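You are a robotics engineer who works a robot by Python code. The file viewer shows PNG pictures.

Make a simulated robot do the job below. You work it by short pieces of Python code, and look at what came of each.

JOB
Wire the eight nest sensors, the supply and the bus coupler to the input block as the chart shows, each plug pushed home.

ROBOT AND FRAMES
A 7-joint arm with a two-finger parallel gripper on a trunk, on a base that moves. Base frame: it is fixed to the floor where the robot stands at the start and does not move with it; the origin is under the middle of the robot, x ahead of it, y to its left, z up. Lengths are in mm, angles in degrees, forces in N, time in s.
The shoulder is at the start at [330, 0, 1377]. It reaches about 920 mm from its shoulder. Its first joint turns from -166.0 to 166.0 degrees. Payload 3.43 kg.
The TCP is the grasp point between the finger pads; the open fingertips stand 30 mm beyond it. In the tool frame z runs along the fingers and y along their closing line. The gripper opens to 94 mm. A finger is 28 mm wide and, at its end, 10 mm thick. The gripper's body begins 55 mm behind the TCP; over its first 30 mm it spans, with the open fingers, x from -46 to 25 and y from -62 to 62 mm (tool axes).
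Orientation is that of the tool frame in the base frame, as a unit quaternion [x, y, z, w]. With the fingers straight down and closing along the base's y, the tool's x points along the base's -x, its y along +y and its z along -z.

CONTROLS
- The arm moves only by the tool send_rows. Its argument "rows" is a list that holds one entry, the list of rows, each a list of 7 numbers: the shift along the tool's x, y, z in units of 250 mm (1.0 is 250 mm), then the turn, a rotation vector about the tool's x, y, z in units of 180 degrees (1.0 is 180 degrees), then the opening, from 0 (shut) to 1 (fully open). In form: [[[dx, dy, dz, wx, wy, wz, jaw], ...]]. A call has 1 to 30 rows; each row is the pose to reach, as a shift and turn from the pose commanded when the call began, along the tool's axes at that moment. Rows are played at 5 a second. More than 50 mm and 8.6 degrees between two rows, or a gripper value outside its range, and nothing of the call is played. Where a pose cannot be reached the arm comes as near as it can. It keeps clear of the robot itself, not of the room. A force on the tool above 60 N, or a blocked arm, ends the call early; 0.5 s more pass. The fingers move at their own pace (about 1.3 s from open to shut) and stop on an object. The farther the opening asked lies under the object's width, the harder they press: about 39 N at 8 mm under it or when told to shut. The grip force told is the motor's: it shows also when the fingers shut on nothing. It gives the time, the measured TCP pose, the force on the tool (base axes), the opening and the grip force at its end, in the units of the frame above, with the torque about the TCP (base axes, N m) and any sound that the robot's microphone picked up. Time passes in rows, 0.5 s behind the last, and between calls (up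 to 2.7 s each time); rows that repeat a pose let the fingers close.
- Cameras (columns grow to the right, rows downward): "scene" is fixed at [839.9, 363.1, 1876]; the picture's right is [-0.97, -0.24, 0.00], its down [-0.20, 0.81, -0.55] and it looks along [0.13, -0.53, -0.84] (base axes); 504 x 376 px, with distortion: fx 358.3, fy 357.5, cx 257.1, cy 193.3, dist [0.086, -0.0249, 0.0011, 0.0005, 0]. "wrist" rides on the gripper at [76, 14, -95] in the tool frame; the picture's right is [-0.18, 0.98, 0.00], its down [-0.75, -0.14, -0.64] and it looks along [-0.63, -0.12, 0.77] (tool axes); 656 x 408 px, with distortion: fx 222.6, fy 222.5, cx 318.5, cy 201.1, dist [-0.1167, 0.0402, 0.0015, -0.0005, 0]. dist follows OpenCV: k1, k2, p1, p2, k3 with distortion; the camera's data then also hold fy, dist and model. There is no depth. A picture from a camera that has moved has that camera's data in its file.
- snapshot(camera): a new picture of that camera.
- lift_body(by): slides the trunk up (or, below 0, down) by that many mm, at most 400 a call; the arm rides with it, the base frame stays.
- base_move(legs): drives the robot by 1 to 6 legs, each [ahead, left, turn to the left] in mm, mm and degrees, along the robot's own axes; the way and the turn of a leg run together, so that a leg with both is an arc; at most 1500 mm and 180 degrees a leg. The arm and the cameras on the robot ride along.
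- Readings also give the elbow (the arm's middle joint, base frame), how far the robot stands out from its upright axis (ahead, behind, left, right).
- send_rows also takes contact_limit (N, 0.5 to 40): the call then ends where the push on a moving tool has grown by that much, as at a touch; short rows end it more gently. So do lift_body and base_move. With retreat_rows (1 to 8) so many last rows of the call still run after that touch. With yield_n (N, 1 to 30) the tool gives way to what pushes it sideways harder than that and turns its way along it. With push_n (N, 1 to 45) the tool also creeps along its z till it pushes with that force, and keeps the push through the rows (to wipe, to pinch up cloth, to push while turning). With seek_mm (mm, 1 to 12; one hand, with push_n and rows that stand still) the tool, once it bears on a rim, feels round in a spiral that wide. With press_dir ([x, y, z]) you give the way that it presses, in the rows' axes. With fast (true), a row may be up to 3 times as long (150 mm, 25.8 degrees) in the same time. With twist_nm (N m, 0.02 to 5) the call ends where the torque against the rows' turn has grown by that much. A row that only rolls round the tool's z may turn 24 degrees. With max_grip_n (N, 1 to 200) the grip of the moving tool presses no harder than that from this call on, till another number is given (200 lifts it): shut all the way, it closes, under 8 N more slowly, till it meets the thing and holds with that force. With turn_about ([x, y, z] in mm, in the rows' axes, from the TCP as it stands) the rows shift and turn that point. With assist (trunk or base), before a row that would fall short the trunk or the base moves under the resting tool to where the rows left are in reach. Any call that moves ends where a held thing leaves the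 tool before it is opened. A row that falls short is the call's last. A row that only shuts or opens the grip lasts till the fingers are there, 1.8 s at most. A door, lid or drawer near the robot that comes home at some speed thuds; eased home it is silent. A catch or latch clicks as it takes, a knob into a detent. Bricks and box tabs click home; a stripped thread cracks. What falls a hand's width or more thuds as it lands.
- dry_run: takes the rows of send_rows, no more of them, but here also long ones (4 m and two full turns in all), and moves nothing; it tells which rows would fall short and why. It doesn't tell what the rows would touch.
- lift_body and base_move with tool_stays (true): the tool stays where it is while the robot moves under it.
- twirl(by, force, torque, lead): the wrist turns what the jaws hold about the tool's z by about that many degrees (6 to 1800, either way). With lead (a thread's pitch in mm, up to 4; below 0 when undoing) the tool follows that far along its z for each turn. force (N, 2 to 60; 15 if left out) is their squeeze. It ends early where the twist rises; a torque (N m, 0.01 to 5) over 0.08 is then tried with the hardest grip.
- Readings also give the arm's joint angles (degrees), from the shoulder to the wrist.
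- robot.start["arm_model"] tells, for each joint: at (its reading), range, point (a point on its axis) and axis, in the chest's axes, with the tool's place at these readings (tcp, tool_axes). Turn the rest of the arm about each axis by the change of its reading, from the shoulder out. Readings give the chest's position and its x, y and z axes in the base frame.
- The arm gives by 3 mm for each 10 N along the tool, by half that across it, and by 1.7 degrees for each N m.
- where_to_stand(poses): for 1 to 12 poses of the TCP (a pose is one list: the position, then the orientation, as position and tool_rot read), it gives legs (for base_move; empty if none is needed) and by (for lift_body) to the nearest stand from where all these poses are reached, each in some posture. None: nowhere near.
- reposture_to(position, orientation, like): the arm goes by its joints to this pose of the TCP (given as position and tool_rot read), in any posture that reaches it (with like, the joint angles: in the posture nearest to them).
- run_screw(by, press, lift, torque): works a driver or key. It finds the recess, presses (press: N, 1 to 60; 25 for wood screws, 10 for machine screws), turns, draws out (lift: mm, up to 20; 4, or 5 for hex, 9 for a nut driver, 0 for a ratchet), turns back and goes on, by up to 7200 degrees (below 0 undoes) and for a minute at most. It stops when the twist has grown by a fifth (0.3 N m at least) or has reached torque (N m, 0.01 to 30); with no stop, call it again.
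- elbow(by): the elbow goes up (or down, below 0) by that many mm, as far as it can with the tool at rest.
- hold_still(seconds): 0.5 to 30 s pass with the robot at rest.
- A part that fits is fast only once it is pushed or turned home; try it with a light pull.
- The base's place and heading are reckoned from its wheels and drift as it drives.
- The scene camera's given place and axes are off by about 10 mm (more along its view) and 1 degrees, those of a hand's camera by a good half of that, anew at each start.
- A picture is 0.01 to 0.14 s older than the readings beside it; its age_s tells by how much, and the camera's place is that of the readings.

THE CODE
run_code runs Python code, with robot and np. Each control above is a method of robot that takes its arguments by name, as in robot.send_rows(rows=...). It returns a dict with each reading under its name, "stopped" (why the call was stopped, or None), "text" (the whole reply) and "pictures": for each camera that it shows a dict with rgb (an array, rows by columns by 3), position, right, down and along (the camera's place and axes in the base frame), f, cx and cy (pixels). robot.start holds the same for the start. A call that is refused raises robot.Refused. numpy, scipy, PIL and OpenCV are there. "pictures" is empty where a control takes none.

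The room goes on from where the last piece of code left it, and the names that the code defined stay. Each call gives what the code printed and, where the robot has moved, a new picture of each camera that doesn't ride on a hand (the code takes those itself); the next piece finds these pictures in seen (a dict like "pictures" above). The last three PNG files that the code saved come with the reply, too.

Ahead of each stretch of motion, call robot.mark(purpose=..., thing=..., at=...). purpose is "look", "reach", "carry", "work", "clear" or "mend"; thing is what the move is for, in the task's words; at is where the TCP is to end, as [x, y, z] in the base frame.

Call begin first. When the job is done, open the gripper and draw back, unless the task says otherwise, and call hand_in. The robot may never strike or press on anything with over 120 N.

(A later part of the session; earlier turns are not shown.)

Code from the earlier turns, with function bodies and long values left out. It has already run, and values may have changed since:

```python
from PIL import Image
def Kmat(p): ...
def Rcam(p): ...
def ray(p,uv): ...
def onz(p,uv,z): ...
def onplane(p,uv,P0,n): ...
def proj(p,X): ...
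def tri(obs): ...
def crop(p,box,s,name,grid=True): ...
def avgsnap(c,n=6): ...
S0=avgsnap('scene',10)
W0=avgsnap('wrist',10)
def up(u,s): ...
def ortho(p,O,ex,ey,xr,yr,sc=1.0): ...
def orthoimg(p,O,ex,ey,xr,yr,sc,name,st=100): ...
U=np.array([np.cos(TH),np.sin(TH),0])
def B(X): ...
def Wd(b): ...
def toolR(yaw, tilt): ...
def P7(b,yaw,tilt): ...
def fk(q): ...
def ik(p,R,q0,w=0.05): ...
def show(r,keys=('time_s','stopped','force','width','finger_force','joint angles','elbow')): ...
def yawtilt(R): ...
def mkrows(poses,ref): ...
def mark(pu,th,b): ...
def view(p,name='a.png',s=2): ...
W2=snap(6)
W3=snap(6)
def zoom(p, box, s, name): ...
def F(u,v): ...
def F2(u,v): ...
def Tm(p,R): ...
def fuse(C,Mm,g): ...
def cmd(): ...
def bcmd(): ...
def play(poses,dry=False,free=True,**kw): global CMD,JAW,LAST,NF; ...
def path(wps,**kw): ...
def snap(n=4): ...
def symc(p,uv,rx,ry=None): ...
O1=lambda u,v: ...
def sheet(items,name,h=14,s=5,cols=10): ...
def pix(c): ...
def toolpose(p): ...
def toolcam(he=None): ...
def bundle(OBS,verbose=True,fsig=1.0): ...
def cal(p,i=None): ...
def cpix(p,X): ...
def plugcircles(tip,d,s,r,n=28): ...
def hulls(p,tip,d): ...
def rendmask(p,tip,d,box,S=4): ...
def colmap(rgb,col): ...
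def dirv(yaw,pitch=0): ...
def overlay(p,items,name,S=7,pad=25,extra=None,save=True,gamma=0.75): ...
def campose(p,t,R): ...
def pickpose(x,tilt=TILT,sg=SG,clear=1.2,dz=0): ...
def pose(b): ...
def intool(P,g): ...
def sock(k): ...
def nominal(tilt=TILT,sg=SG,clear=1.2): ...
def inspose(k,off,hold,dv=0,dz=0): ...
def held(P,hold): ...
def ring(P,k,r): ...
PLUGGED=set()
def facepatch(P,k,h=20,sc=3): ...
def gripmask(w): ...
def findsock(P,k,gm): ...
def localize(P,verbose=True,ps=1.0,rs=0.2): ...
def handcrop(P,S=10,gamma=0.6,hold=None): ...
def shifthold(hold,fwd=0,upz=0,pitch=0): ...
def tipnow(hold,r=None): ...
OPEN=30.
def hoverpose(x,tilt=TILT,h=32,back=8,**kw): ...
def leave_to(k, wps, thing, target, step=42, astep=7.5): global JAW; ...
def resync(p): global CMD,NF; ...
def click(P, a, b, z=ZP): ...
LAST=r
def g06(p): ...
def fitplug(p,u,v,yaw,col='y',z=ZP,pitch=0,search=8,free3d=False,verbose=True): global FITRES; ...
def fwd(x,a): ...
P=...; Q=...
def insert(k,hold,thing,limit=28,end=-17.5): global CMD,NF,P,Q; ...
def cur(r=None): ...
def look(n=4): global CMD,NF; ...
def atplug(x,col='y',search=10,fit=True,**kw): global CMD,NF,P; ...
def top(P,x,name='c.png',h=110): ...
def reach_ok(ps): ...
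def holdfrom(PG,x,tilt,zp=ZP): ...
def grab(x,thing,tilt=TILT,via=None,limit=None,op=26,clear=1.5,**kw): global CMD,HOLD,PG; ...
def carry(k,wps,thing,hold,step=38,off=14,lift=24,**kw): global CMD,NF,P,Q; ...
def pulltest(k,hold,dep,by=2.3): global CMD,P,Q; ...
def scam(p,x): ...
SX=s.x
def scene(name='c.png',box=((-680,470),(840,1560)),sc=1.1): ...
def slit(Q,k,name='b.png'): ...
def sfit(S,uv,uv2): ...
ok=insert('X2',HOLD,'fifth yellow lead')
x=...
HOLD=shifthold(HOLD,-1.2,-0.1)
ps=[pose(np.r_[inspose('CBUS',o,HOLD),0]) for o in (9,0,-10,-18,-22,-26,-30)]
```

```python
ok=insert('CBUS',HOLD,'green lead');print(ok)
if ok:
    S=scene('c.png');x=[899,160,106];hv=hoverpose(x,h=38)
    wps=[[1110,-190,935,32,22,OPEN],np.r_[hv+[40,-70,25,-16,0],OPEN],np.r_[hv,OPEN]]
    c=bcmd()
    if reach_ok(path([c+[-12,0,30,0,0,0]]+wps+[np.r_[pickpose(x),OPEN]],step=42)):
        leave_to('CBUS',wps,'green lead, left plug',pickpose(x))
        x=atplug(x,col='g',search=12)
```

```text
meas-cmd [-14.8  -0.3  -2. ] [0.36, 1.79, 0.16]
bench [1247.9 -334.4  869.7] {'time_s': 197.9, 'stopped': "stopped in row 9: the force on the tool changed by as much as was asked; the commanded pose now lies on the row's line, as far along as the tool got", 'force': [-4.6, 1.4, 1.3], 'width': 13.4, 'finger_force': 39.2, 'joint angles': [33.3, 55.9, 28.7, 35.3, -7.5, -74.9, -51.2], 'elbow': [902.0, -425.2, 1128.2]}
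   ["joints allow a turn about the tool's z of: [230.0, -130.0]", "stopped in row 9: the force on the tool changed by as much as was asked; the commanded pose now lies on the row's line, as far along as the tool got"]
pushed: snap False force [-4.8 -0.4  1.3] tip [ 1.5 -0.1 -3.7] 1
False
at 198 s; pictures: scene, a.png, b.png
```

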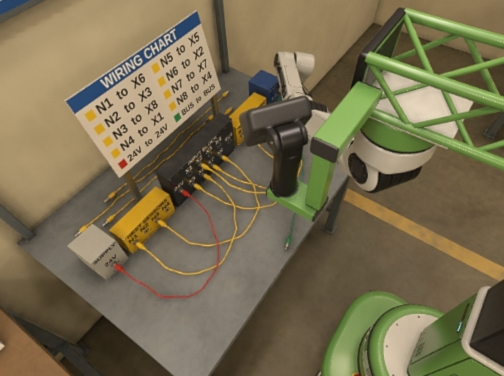

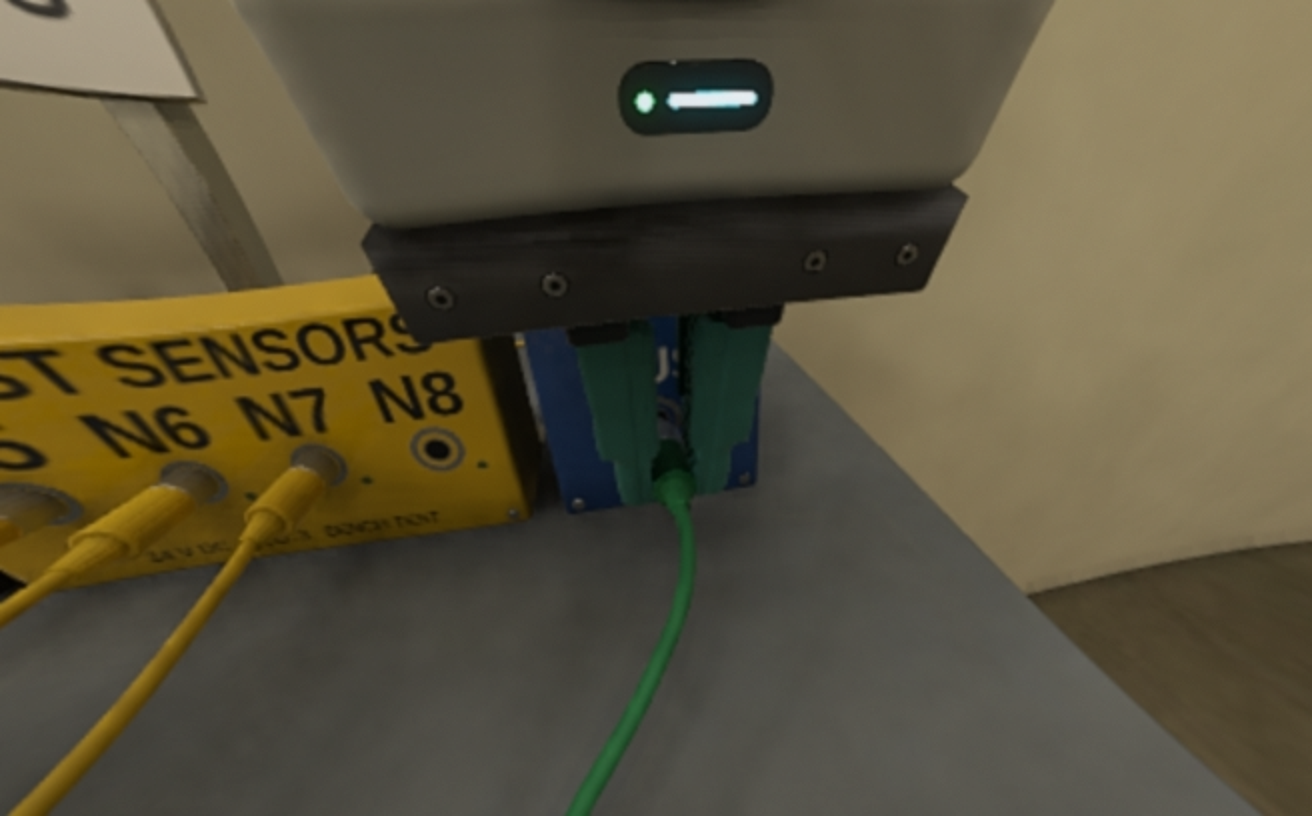

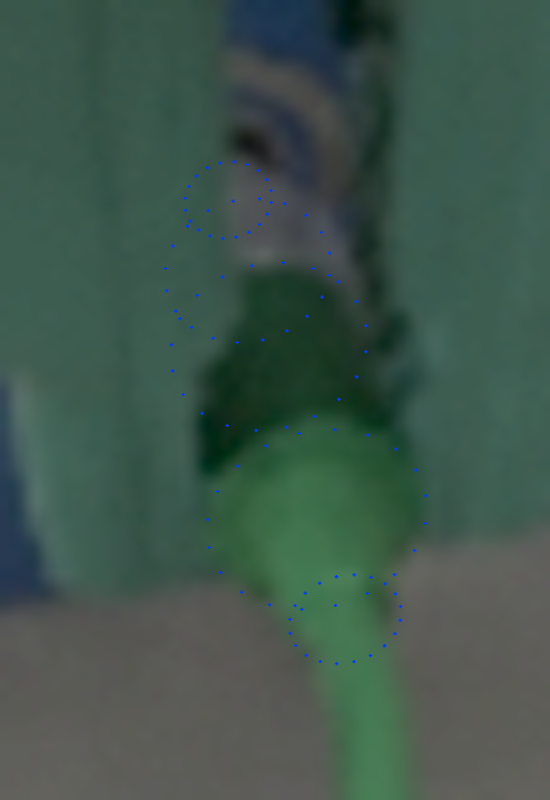

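```python
print(B(P['M'][:3,3]),yawtilt(P['M'][:3,:3]),B(Q['T'][:3,3]),yawtilt(Q['T'][:3,:3]))
P=look();Q,dx=localize(P,ps=1.5,rs=.2);CMD=Q['T'].copy()
b=inspose('CBUS',5,HOLD);mark('mend','green lead into the coupler BUS socket',b)
c=bcmd()
r=play([pose(c+[-4,0,0,0,0,0]),pose(np.r_[b,0])])
P=look();Q,dx=localize(P,ps=1.5,rs=.2);CMD=Q['T'].copy();NF=8
print('tip-socket',B(held(Q,HOLD)[0])-sock('CBUS'),yawtilt(Q['T'][:3,:3]))
Image.fromarray(handcrop(P,hold=HOLD)).save('b.png');Image.fromarray(slit(Q,'CBUS')).save('c.png')
```

```text
[1247.3 -336.1  870. ] (np.float64(0.2974382184212588), np.float64(20.320613766269915)) [1247.1 -335.9  869.8] (np.float64(0.3018379925535359), np.float64(20.318495498130172))
N8(-0.3,0.3|0.02)
 pose fix [-0.19, 0.18, -0.18, -0.0, 0.0, 0.01] rms px 0.01
 meas-cmd [0.6 1.1 0.1] [0.06, -0.19, 0.02]
bench [1240.8 -333.   871.8] {'time_s': 199.4, 'stopped': None, 'force': [0.3, 0.0, -0.2], 'width': 13.4, 'finger_force': 39.1, 'joint angles': [31.8, 53.1, 30.8, 41.9, -6.3, -77.0, -53.2], 'elbow': [901.4, -409.4, 1111.7]}
   ["joints allow a turn about the tool's z of: [240.0, -130.0]"]
N8(0.7,-0.3|0.04)
 pose fix [0.28, -0.52, 0.09, -0.0, -0.0, -0.01] rms px 0.02
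tip-socket [-4.8  0.  -0.2] (np.float64(0.20638906833163848), np.float64(22.323927265880837))
at 199 s; pictures: scene, b.png, c.png
```

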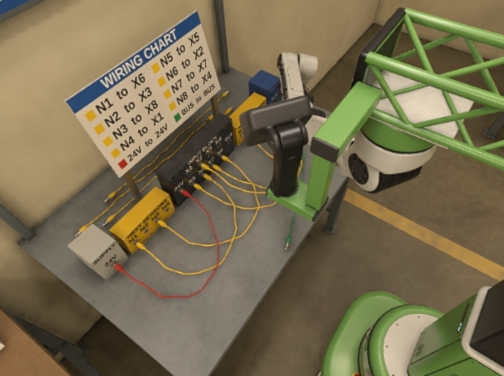

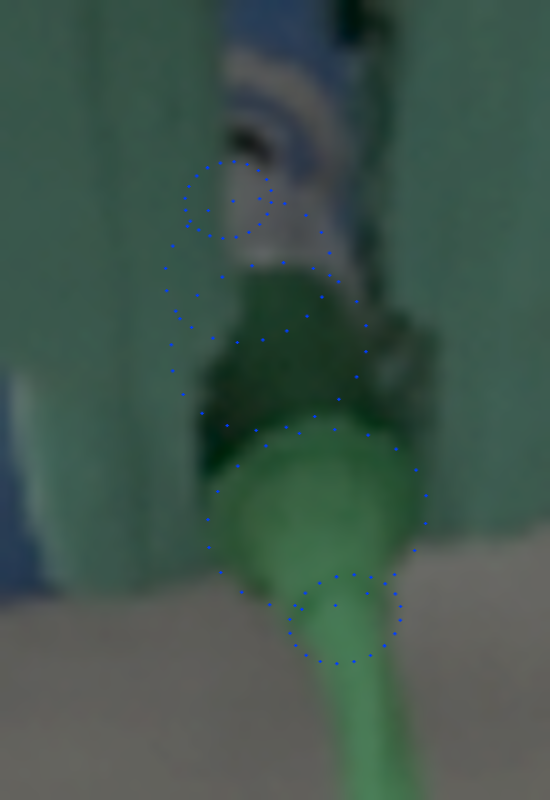

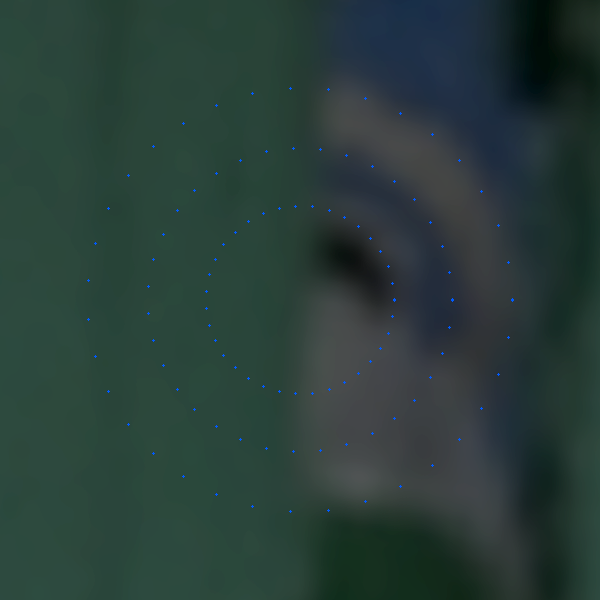

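```python
def insert(k,hold,thing,limit=28,end=-17.5):
    global CMD,NF,P,Q
    mark('work',thing+' into '+k,inspose(k,-12,hold))
    e=B(cmd()[0]+cmd()[1]@hold[0])-sock(k)
    if e[0]<-8 and np.hypot(e[1],e[2])>1.6:
        play([pose(np.r_[inspose(k,o,hold),0]) for o in (9,5)])
        P=look();Q,dx=localize(P,ps=1.5,rs=.2);CMD=Q['T'].copy();NF=8
        e=B(held(Q,hold)[0])-sock(k);print('near',e)
    ps=[pose(np.r_[inspose(k,o,hold),0]) for o in (9.5,5,1,-3,-7,-10,-13,-15.5,end) if o<-e[0]-2]
    r=play(ps,free=False,contact_limit=limit);snapd='snap' in r['text'];f=B(r['force'])
    C_=CMD.copy();P=look(2);CMD=C_;Q,dx=localize(P,ps=2,rs=.3,verbose=False);dep=B(held(Q,hold)[0])-sock(k)
    print('pushed: snap',snapd,'force',f,'tip',dep,len(P['socks']))
    if r['stopped']: CMD=Q['T'].copy()
    if not snapd or f[0]>-9:
        view(P);Image.fromarray(handcrop(P,hold=hold)).save('b.png');return False
    return pulltest(k,hold,dep)
ok=insert('CBUS',HOLD,'green lead');print(ok)
if ok:
    S=scene('c.png');x=[899,160,106];hv=hoverpose(x,h=38)
    wps=[[1110,-190,935,32,22,OPEN],np.r_[hv+[40,-70,25,-16,0],OPEN],np.r_[hv,OPEN]]
    c=bcmd()
    if reach_ok(path([c+[-12,0,30,0,0,0]]+wps+[np.r_[pickpose(x),OPEN]],step=42)):
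        leave_to('CBUS',wps,'green lead, left plug',pickpose(x))
        x=atplug(x,col='g',search=12)
```

```text
meas-cmd [-5.6 -0.2  0.4] [0.45, 0.51, 0.37]
bench [1257.1 -334.3  872.1] {'time_s': 201.1, 'stopped': None, 'force': [-12.7, 11.0, 4.7], 'width': 13.4, 'finger_force': 38.8, 'joint angles': [33.9, 57.4, 28.0, 32.0, -6.2, -72.6, -51.1], 'elbow': [903.5, -426.8, 1136.2]}
   ["joints allow a turn about the tool's z of: [230.0, -130.0]", 'heard: snap']
pushed: snap True force [-15.9   5.5   4.7] tip [11.7  0.3  0. ] 1
 meas-cmd [ 2.2  0.  -0. ] [0.05, -0.16, 0.04]
bench [1256.7 -333.9  871.7] {'time_s': 201.6, 'stopped': None, 'force': [3.1, -1.0, -1.1], 'width': 13.4, 'finger_force': 39.1, 'joint angles': [33.1, 56.0, 28.8, 35.3, -6.0, -73.4, -51.5], 'elbow': [903.9, -423.4, 1126.9]}
   ["joints allow a turn about the tool's z of: [230.0, -130.0]"]
pulled: force [ 3.3  0.2 -1.1] tip [11.7  0.3  0.1]
True
DRY 18 would fall short: row 16, 18 (row 16: joint 3, 4 at its end (1 is at the shoulder); short by 12.0 mm and 2.0 degrees; another posture of the arm reaches the last pose; with assist the robot looks for a place from which the rows are in reach)
at 202 s; pictures: scene, c.png
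```

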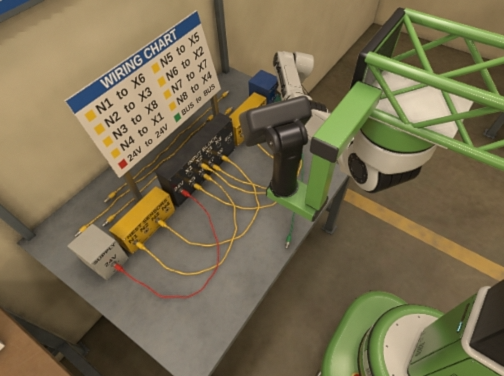

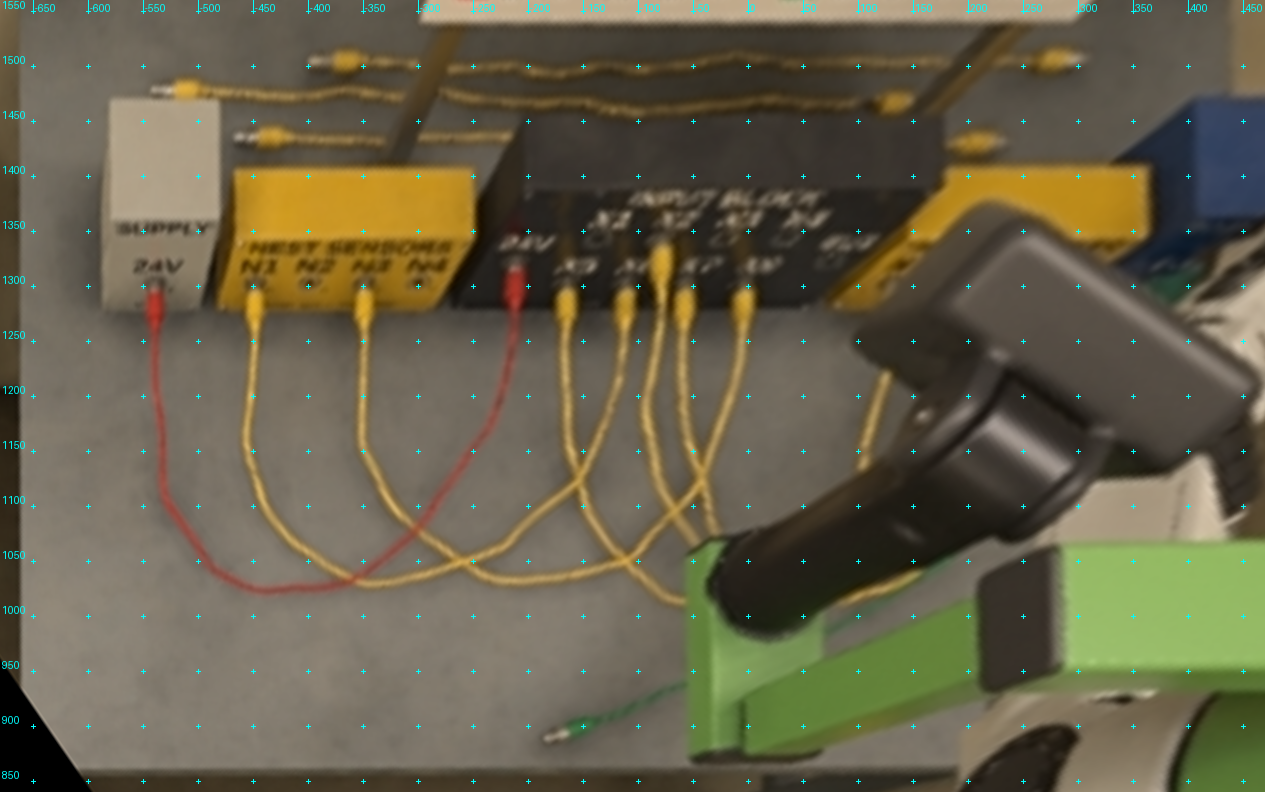

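```python
def release(k,back=[-12,0,30]):
    c=bcmd();mark('clear','plug in '+k,c+np.r_[back,0,0,0]);c[5]=OPEN;PLUGGED.add(k)
    return play([pose(c),pose(c+np.r_[np.array(back)*.4,0,0,0]),pose(c+np.r_[back,0,0,0])],free=False)
def lift(by,**kw):
    global LAST,CMD,NF
    r=robot.lift_body(by=by,**kw);LAST=r;show(r);CMD=Tm(*cur());NF=1;return r
release('CBUS')
x=[898,152,112];mark('reach','green lead, left plug',pickpose(x))
lift(70)
hv=hoverpose(x,h=38)
for wps in ([[1110,-190,965,32,22,OPEN],np.r_[hv+[40,-70,30,-16,0],OPEN],np.r_[hv,OPEN]],[[1110,-150,965,20,22,OPEN],np.r_[hv+[70,-20,40,-30,0],OPEN],np.r_[hv,OPEN]],[[1080,-230,965,55,22,OPEN],np.r_[hv+[30,-110,30,-5,0],OPEN],np.r_[hv,OPEN]]):
    print(reach_ok(path(wps+[np.r_[pickpose(x),OPEN]],step=42)))
```

```text
meas-cmd [-0.5  0.8 -0.9] [-0.28, 0.12, 0.2]
bench [1242.1 -333.1  900.8] {'time_s': 203.3, 'stopped': None, 'force': [0.2, -0.4, -0.5], 'width': 29.5, 'finger_force': 0.1, 'joint angles': [30.2, 53.1, 31.0, 47.7, -7.1, -82.1, -52.5], 'elbow': [910.4, -405.9, 1109.1]}
   ["joints allow a turn about the tool's z of: [240.0, -130.0]"]
bench [1243.  -332.6  971.5] {'time_s': 204.8, 'stopped': None, 'force': [0.4, -0.5, -0.5], 'width': 29.5, 'finger_force': 0.0, 'joint angles': [30.1, 53.4, 31.5, 47.4, -7.5, -82.0, -52.6], 'elbow': [909.6, -405.0, 1181.5]}
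True
True
DRY 20 would fall short: row 19, 20 (row 19: joint 3 at its end (1 is at the shoulder); short by 23.0 mm and 0.0 degrees; another posture of the arm reaches the last pose; with assist the robot looks for a place from which the rows are in reach)
False
at 205 s; pictures: scene
```

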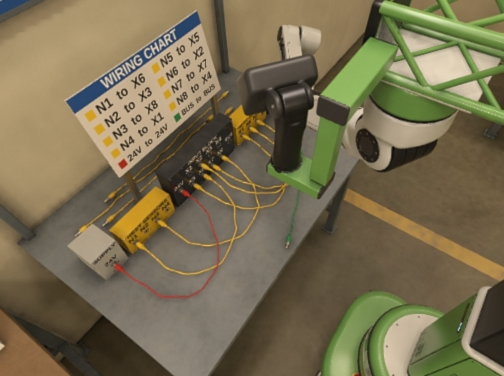

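```python
wps=[[1110,-150,965,20,22,OPEN],np.r_[hv+[70,-20,40,-30,0],OPEN],np.r_[hv,OPEN]]
play(path(wps,step=42))
x=atplug(x,col='g',search=12)
```

```text
meas-cmd [ 3.4  2.5 -3.5] [0.12, -0.16, -0.42]
bench [907.5 141.8 868.3] {'time_s': 209.2, 'stopped': None, 'force': [1.0, 0.1, 0.2], 'width': 29.5, 'finger_force': 0.1, 'joint angles': [-34.3, -32.9, 21.0, 134.0, 34.0, -102.2, -86.9], 'elbow': [562.6, -201.4, 1047.6]}
   ["joints allow a turn about the tool's z of: [280.0, -120.0]"]

plug [898.9 155.8 108.6] res 0.0424
at 209 s; pictures: scene, a.png, b.png
```

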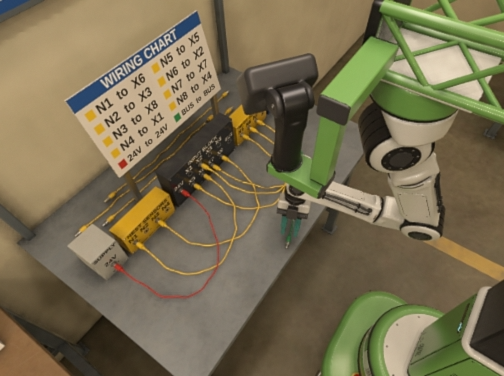

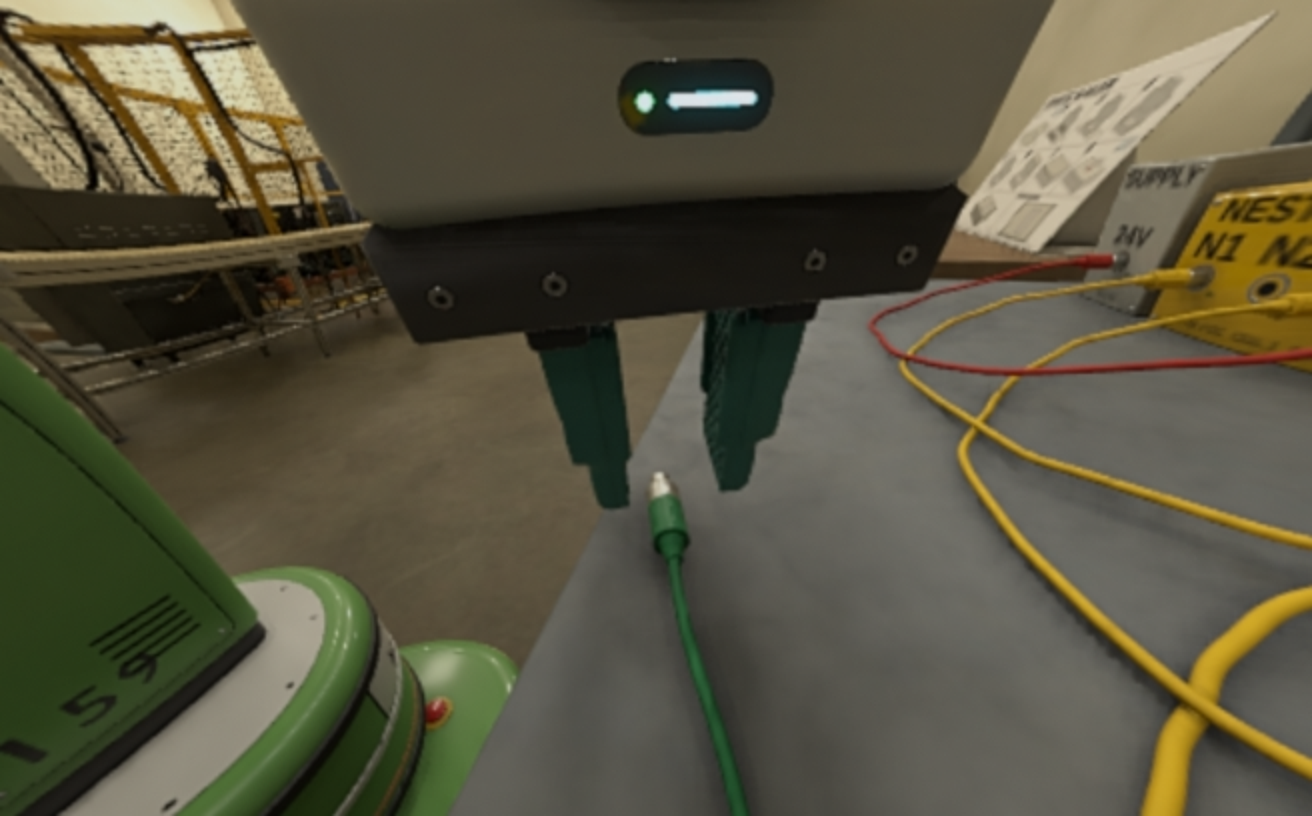

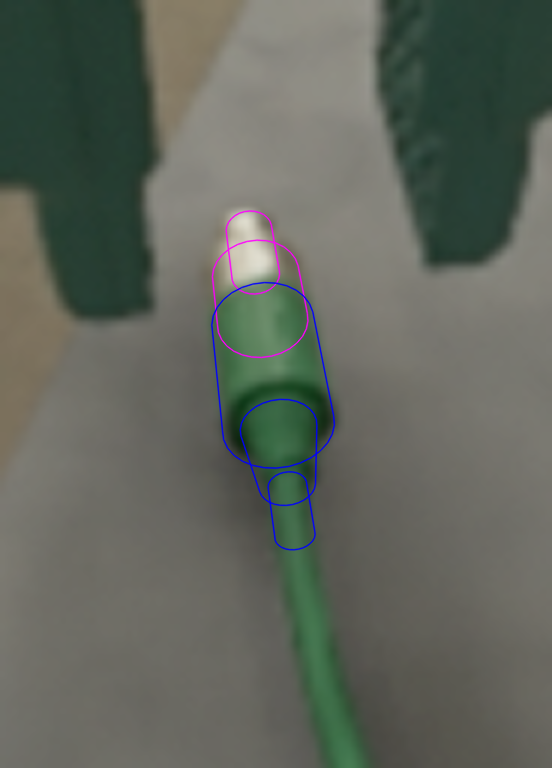

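```python
xx=fwd(x+[0,0,1.8],0.3)
if grab(xx,'green lead, left plug'):
    carry('IBUS',[[975,95,910,70,22,0],[1130,-10,925,15,22,0]],'green lead',HOLD)
    Image.fromarray(slit(Q,'IBUS')).save('c.png')
```

```text
meas-cmd [-0.3  0.7  0.1] [0.16, -0.01, 0.12]
bench [901.4 151.4 834.2] {'time_s': 211.1, 'stopped': None, 'force': [0.7, 0.1, -0.2], 'width': 13.2, 'finger_force': 39.1, 'joint angles': [-34.1, -33.5, 17.8, 128.9, 32.0, -95.8, -87.1], 'elbow': [557.5, -195.7, 1047.9]}
   ["joints allow a turn about the tool's z of: [360.0, -130.0]"]
hold vs nominal: fwd -0.6 up -1.0 tilt 22.1
 meas-cmd [-0.6 -2.5  1.4] [-0.17, -0.18, -0.14]
bench [1229.1  -31.7  904.1] {'time_s': 215.1, 'stopped': None, 'force': [0.5, 0.7, 0.6], 'width': 13.2, 'finger_force': 38.9, 'joint angles': [-10.5, 16.4, 30.3, 94.8, -1.0, -87.7, -19.6], 'elbow': [856.7, -194.3, 1032.9]}
   ["joints allow a turn about the tool's z of: [270.0, -160.0]"]
X1(1.1,-0.5|0.07) X3(0.9,-0.3|0.14) N8(-0.1,-0.1|0.06)
 pose fix [0.45, -0.63, 0.03, 0.07, -0.0, 0.01] rms px 0.03
tip-socket [-14.5  -3.4   1.4] force [0.2 0.8 0.6]
at 215 s; pictures: scene, a.png, b.png, c.png
```

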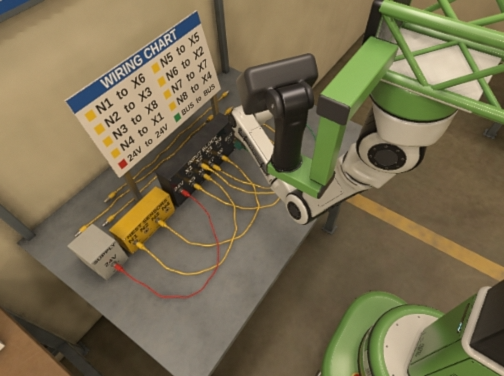

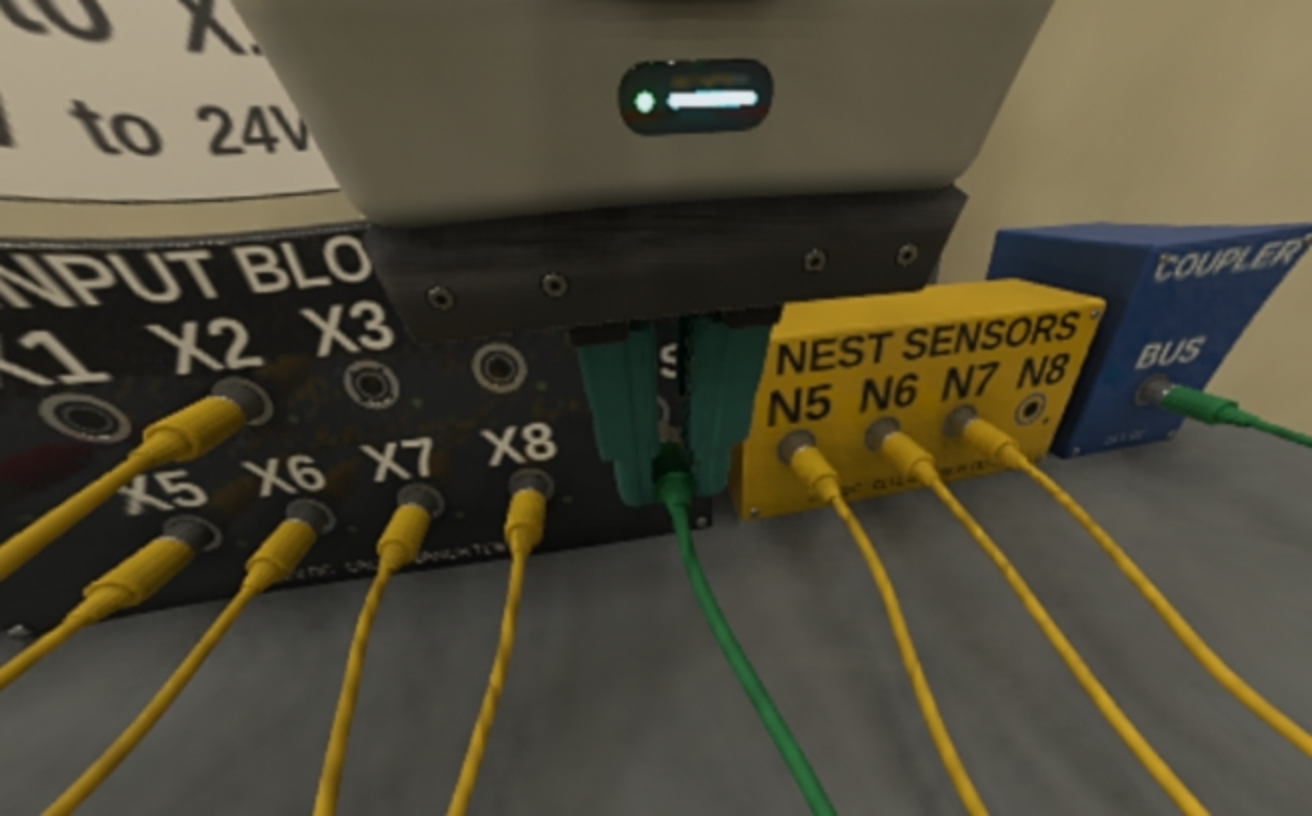

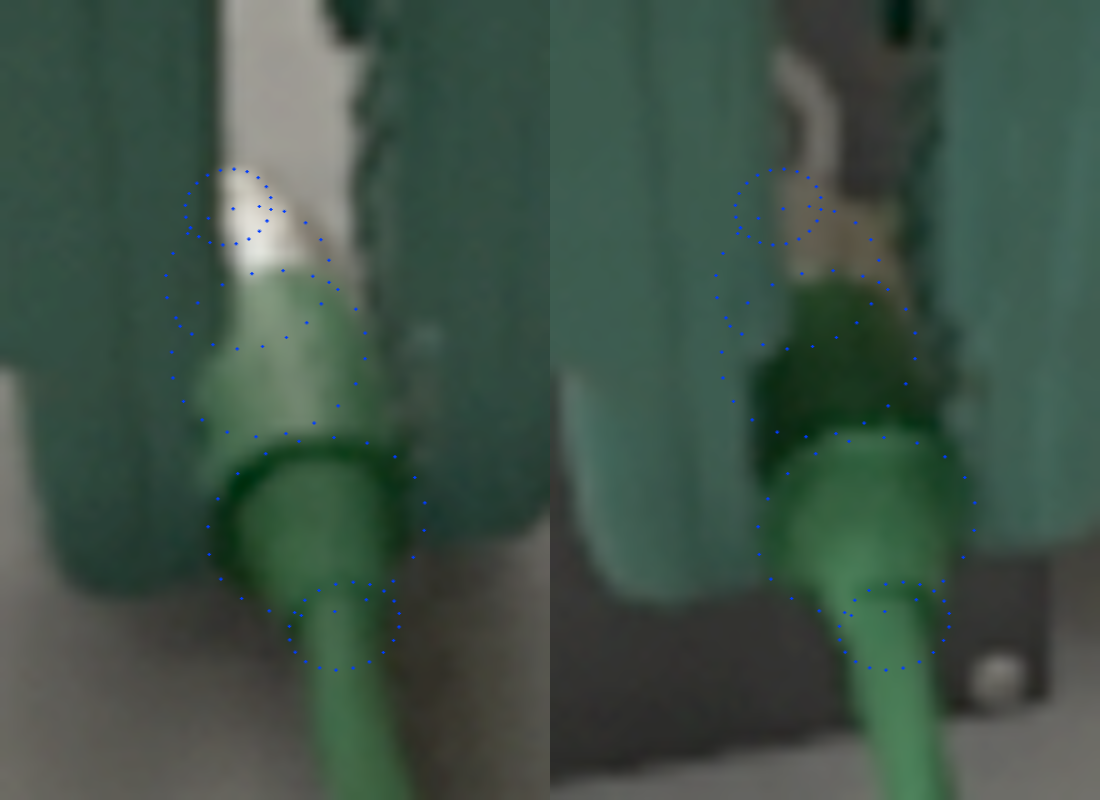

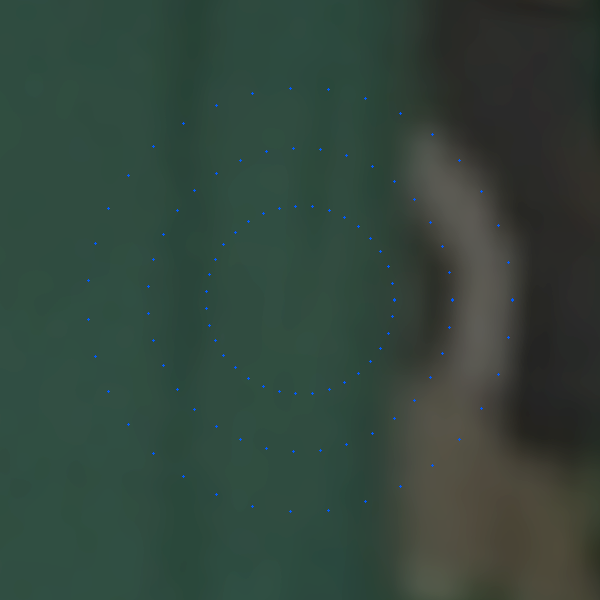

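```python
ok=insert('IBUS',HOLD,'green lead');print(ok)
S0c=scam(S0,SX)
ch={'BL':[(S0c,(119,177.5)),(cal(W2),F2(141,353))],'BR':[(S0c,(220.5,89)),(cal(W3),F2(1061,229))]}
for k,o in ch.items(): X,e=tri(o);print(k,B(X),e)
view(P)
```

```text
meas-cmd [ 0.6  2.5 -0.4] [-0.19, -0.16, -0.01]
bench [1239.3  -26.7  902.3] {'time_s': 215.8, 'stopped': None, 'force': [-0.5, 0.8, -0.7], 'width': 13.2, 'finger_force': 38.6, 'joint angles': [-10.5, 17.6, 29.8, 92.8, -1.6, -86.9, -19.2], 'elbow': [864.8, -192.0, 1034.6]}
   ["joints allow a turn about the tool's z of: [270.0, -160.0]"]
X1(0.8,0.3|0.09) X3(0.9,0.2|0.15) X4(0.9,0.2|0.05) N8(0.9,0.1|0.05)
 pose fix [-0.05, -0.92, -0.17, -0.02, 0.0, 0.01] rms px 0.02
near [-4.7  1.2  0.1]
 meas-cmd [-5.2  0.9  1.6] [0.14, 1.34, 0.46]
bench [1256.   -28.2  904.3] {'time_s': 217.5, 'stopped': None, 'force': [-15.4, 9.7, 3.8], 'width': 13.3, 'finger_force': 39.5, 'joint angles': [-8.7, 21.4, 29.0, 88.0, -3.0, -87.2, -20.5], 'elbow': [885.3, -201.3, 1042.8]}
   ["joints allow a turn about the tool's z of: [260.0, -160.0]", 'heard: snap']
pushed: snap True force [-17.9   3.3   3.8] tip [11.   0.   0.1] 3
 meas-cmd [3.2 1.1 1. ] [-0.12, 0.33, 0.37]
bench [1255.6  -27.9  903.8] {'time_s': 218.0, 'stopped': None, 'force': [5.1, -5.2, -3.7], 'width': 13.3, 'finger_force': 39.0, 'joint angles': [-9.1, 20.5, 29.0, 89.1, -2.6, -86.4, -20.1], 'elbow': [879.4, -198.0, 1045.6]}
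   ["joints allow a turn about the tool's z of: [260.0, -160.0]"]
pulled: force [ 6.7 -2.9 -3.7] tip [10.9  0.1  0.3]
True
BL [1400.4  352.9  980. ] [np.float64(2.09508702875069), np.float64(2.0950870287508447)]
BR [1397.3 -141.9  979.9] [np.float64(0.5609654746949662), np.float64(0.5609654746949422)]
at 218 s; pictures: scene, a.png
```

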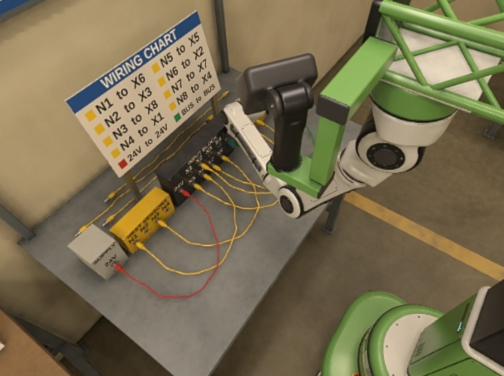

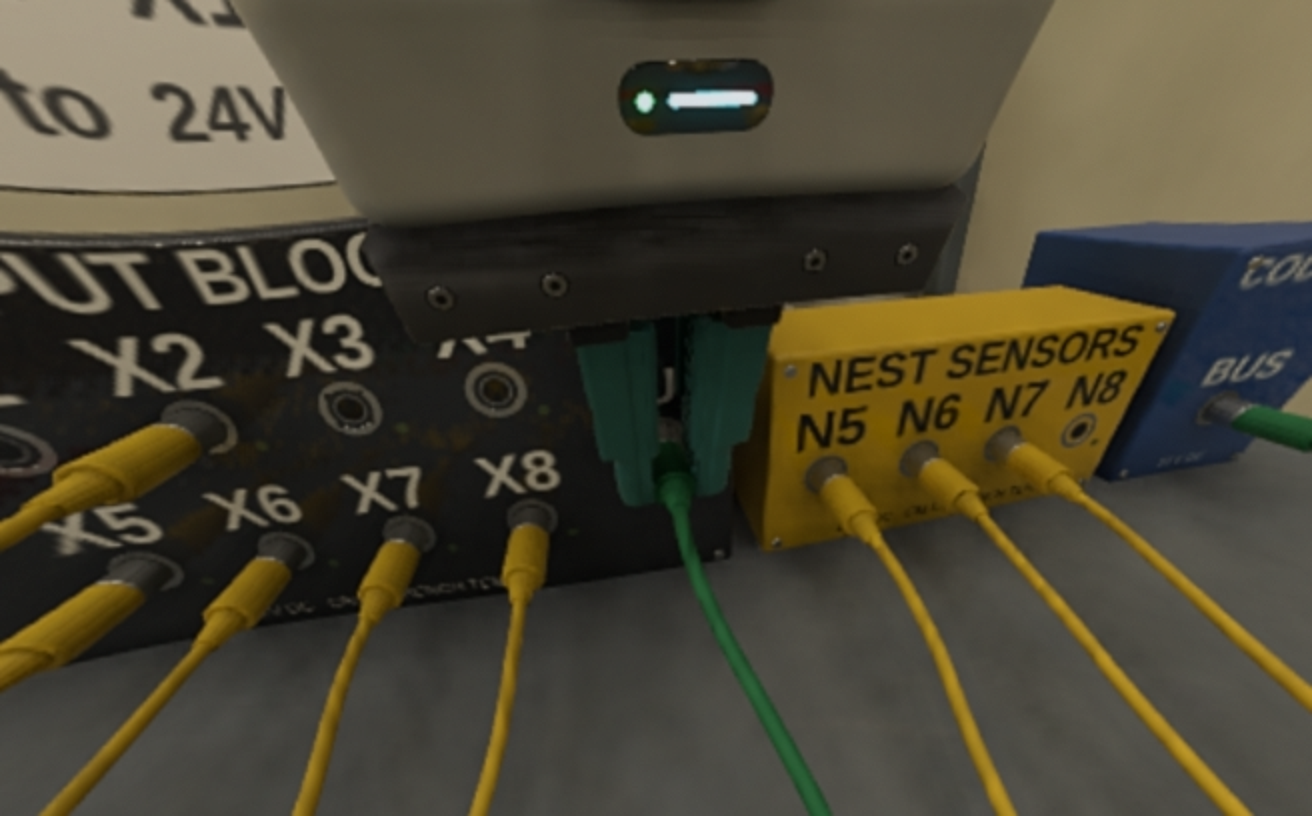

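```python
for uc in (1440,1450,1460,1470): print(uc,[B(onplane(S0c,q,Wd([uc,0,0]),U)) for q in [(64.5,100),(196.5,10)]])
print('posts',[B(onplane(S0c,q,Wd([1408,0,0]),U)) for q in [(124,174),(129,171),(136,198),(141,195),(210,96),(216,93),(213,114),(218,112)]])
print('sign',[B(onplane(S0c,q,Wd([1600,0,0]),U)) for q in [(0,23),(42,2)]],'uprights',[B(onz(S0c,q,800)) for q in [(26,240),(34,235),(222,72),(229,70)]])
for nm,p,qs in [('postR W2',W2,[(622,322),(640,320),(628,378),(645,376)]),('postR W3',W3,[(1003,235),(1033,232),(1002,255),(1030,253)]),('postL W2',W2,[(178,352),(212,349),(188,376),(220,373)])]:
    print(nm,[B(onplane(cal(p),F2(*q),Wd([1402,0,0]),U)) for q in qs])
print('tops',[B(onplane(cal(W3),F2(*q),Wd([1283.4,0,0]),U)) for q in [(1034,257),(1026,338),(572,358),(1013,467),(1000,468)]],[B(onplane(cal(W2),F2(*q),Wd([1283.4,0,0]),U)) for q in [(934,345),(922,470),(838,480)]])
print('backs',[B(onz(S0c,q,z)) for q,z in [((67,245.5),935),((92,223.5),935),((108.5,230),910),((155,186),910),((155,172),967),((261,69),935),((248,81),935),((254,91.5),910)]])
print('rear plugs',[B(onz(S0c,q,807)) for q in [(111.5,194.5),(82.5,228),(109.5,218),(224.5,93.5),(227.5,110),(209,117)]])
crop(S0,(430,60,504,190),10,'a.png',grid=False)
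S=avgsnap('scene',6);crop(S,(190,0,504,376),3,'b.png')
```

```text
1440 [array([1440. ,  359.8, 1266.8]), array([1440. , -123.8, 1265.1])]
1450 [array([1450. ,  356.1, 1259. ]), array([1450. , -133.7, 1257.3])]
1460 [array([1460. ,  352.5, 1251.2]), array([1460. , -143.6, 1249.4])]
1470 [array([1470. ,  348.8, 1243.4]), array([1470. , -153.5, 1241.6])]
posts [array([1408. ,  331.3,  965.2]), array([1408. ,  312.4,  960.4]), array([1408. ,  333.8,  830.4]), array([1408. ,  313. ,  823.4]), array([1408. ,  -92.6,  976.6]), array([1408. , -125.8,  967.1]), array([1408. ,  -93.8,  887.5]), array([1408. , -122.7,  875.5])]
sign [array([1600. ,  335.2, 1388.1]), array([1600. ,  224.9, 1387.8])] uprights [array([1597.2,  639.3,  800. ]), array([1592.2,  614. ,  800. ]), array([1611.4, -394.6,  800. ]), array([1593.6, -424.3,  800. ])]
postR W2 [array([1402. , -109. ,  955.7]), array([1402. , -127.5,  955.7]), array([1402. , -108.2,  896.1]), array([1402. , -126.4,  895.9])]
postR W3 [array([1402. ,  -95.9,  977.9]), array([1402. , -121.8,  979. ]), array([1402. ,  -97.4,  960.2]), array([1402. , -122.2,  960.7])]
postL W2 [array([1402. ,  322.9,  979.2]), array([1402. ,  293.1,  978.8]), array([1402. ,  325. ,  955.4]), array([1402. ,  296. ,  954.9])]
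tops [array([1283.4,  -56.9,  963.9]), array([1283.4,  -61. ,  907.6]), array([1283.4,  282.9,  906.5]), array([1283.4,  -70.5,  802.5]), array([1283.4,  -60.4,  801.8])] [array([1283.4, -378.1,  926. ]), array([1283.4, -382.2,  799.1]), array([1283.4, -289.9,  805. ])]
backs [array([1372.8,  587.1,  935. ]), array([1372.2,  501. ,  935. ]), array([1333.8,  484.6,  910. ]), array([1335.3,  289.3,  910. ]), array([1333.7,  271.2,  967. ]), array([1374.1, -368.4,  935. ]), array([1374.4, -279.5,  935. ]), array([1337. , -267.2,  910. ])]
rear plugs [array([1505.4,  365.1,  807. ]), array([1480.5,  510.4,  807. ]), array([1437.8,  434.6,  807. ]), array([1507. , -280.8,  807. ]), array([1433.7, -207.7,  807. ]), array([1471.2, -131. ,  807. ])]
at 218 s; pictures: a.png, b.png
```

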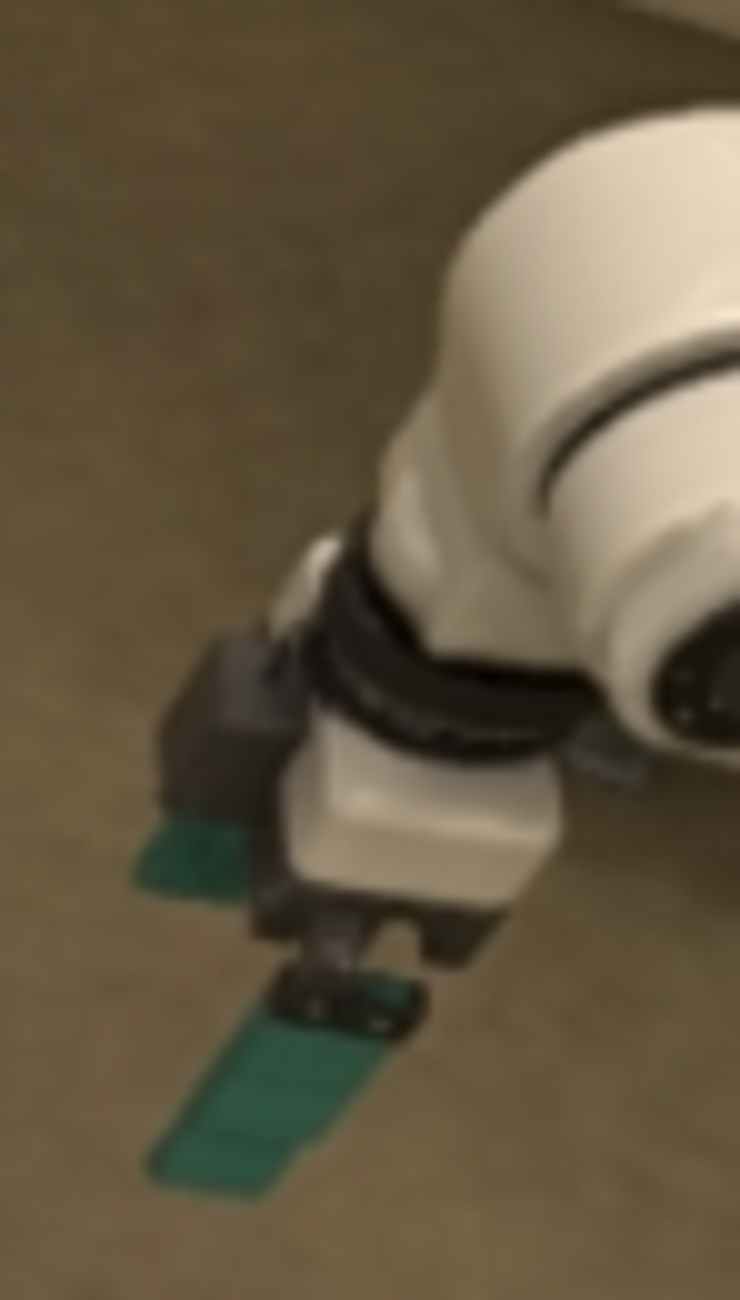

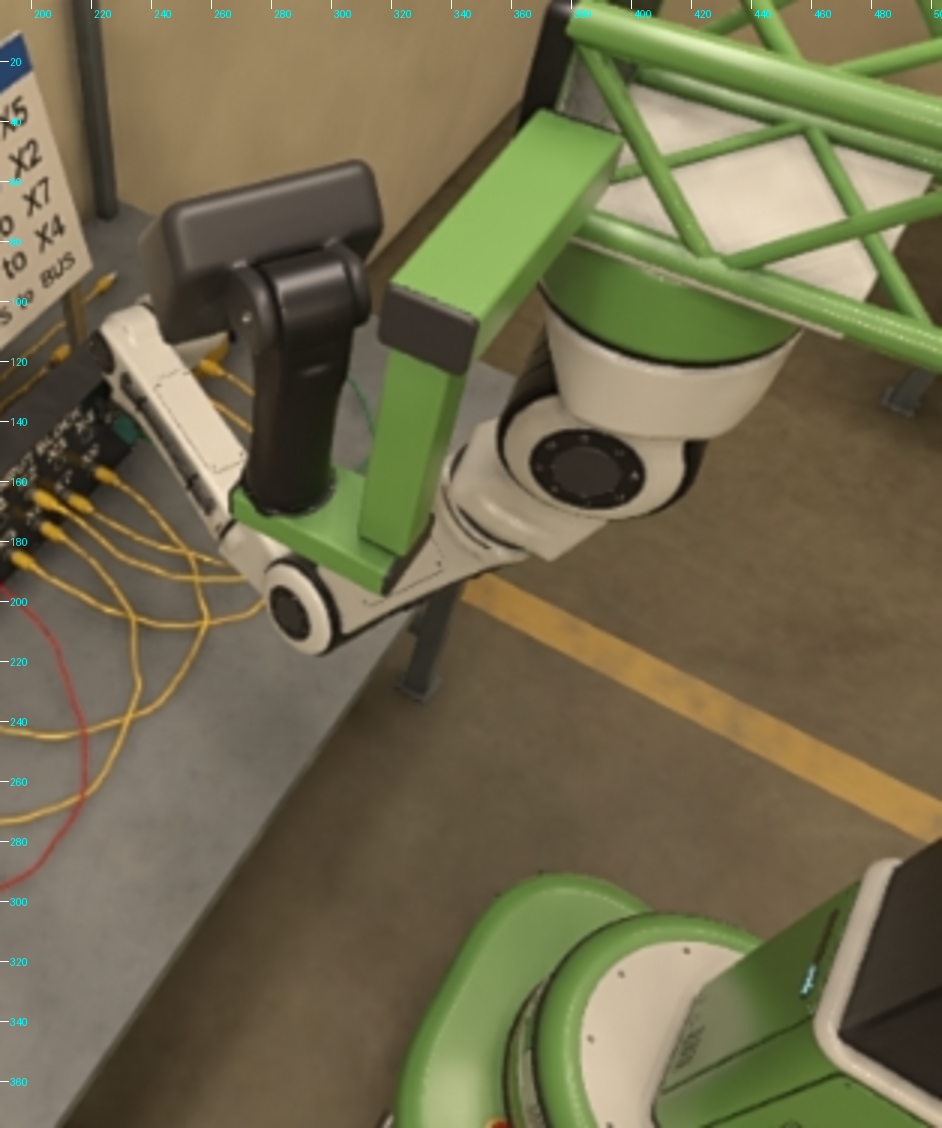

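```python
Sc=scam(S,SX)
bx=np.array(LAST['robot x, y, heading']);print('base',B([bx[0],bx[1],0]),bx[2]+21.7,'chest',B(LAST['chest position']),LAST['stands out'])
for z in(120,200,260): print(z,[B(onz(Sc,q,z))[:2] for q in [(323,365),(330,335),(350,303),(375,291),(400,300)]])
for z in(330,400,480): print('turntable',z,[B(onz(Sc,q,z))[:2] for q in [(368,345),(385,313),(415,304)]],'column',[B(onz(Sc,q,z))[:2] for q in [(408,365),(423,330)]])
print('leg',[B(onz(Sc,q,0)) for q in [(323,229),(332,233),(336,226)]])
print('legs W0',[B(onz(cal(W0,None) if 'tp' in W0 else W0,O1(*q),0)) for q in [(524,210),(874,283),(936,299)]])
for z in (1400,1480,1560): print('head',z,[B(onz(Sc,q,z))[:2] for q in [(238,78),(312,55),(268,168),(318,196),(320,100)]])
```

```text
base [398.7 123.    0. ] 0.6999999999999993 chest [ 730.8  130.8 1375.9] [877.0, 449.0, 294.0, 300.0]
120 [array([599.1, 267.5]), array([632.6, 141.1]), array([624.1, -42.7]), array([ 552.6, -166.2]), array([ 438.9, -195.1])]
200 [array([602.3, 284.6]), array([634.2, 164. ]), array([626.1, -11.4]), array([ 557.8, -129.2]), array([ 449.3, -156.8])]
260 [array([604.6, 297.4]), array([635.4, 181.2]), array([627.6,  12.1]), array([ 561.8, -101.5]), array([ 457.2, -128.1])]
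turntable 330 [array([498.8, 146.4]), array([494.8,  -7.7]), array([ 410.3, -115. ])] column [array([347.8, 122.2]), array([347.3, -33.9])]
turntable 400 [array([506.4, 169. ]), array([502.7,  21.9]), array([422. , -80.6])] column [array([362.4, 145.8]), array([361.9,  -3.2])]
turntable 480 [array([515.2, 194.7]), array([511.7,  55.6]), array([435.4, -41.2])] column [array([379. , 172.9]), array([378.5,  31.9])]
leg [array([ 943.4, -386.4,    0. ]), array([ 888.2, -393.3,    0. ]), array([ 891.4, -447.6,    0. ])]
legs W0 [array([ 918.8, -406.6,    0. ]), array([921.3, 621.6,   0. ]), array([924.3, 846.4,   0. ])]
head 1400 [array([1044.3,  183.3]), array([960.3,  37.7]), array([867.2, 336.2]), array([771.9, 337.4]), array([878.4, 146.1])]
head 1480 [array([980.1, 261.5]), array([910.4, 140.8]), array([833.2, 388.4]), array([754.1, 389.4]), array([842.5, 230.6])]
head 1560 [array([915.9, 339.7]), array([860.5, 243.8]), array([799.1, 440.5]), array([736.4, 441.3]), array([806.5, 315.2])]
at 218 s; pictures: none, as the robot has not moved
```

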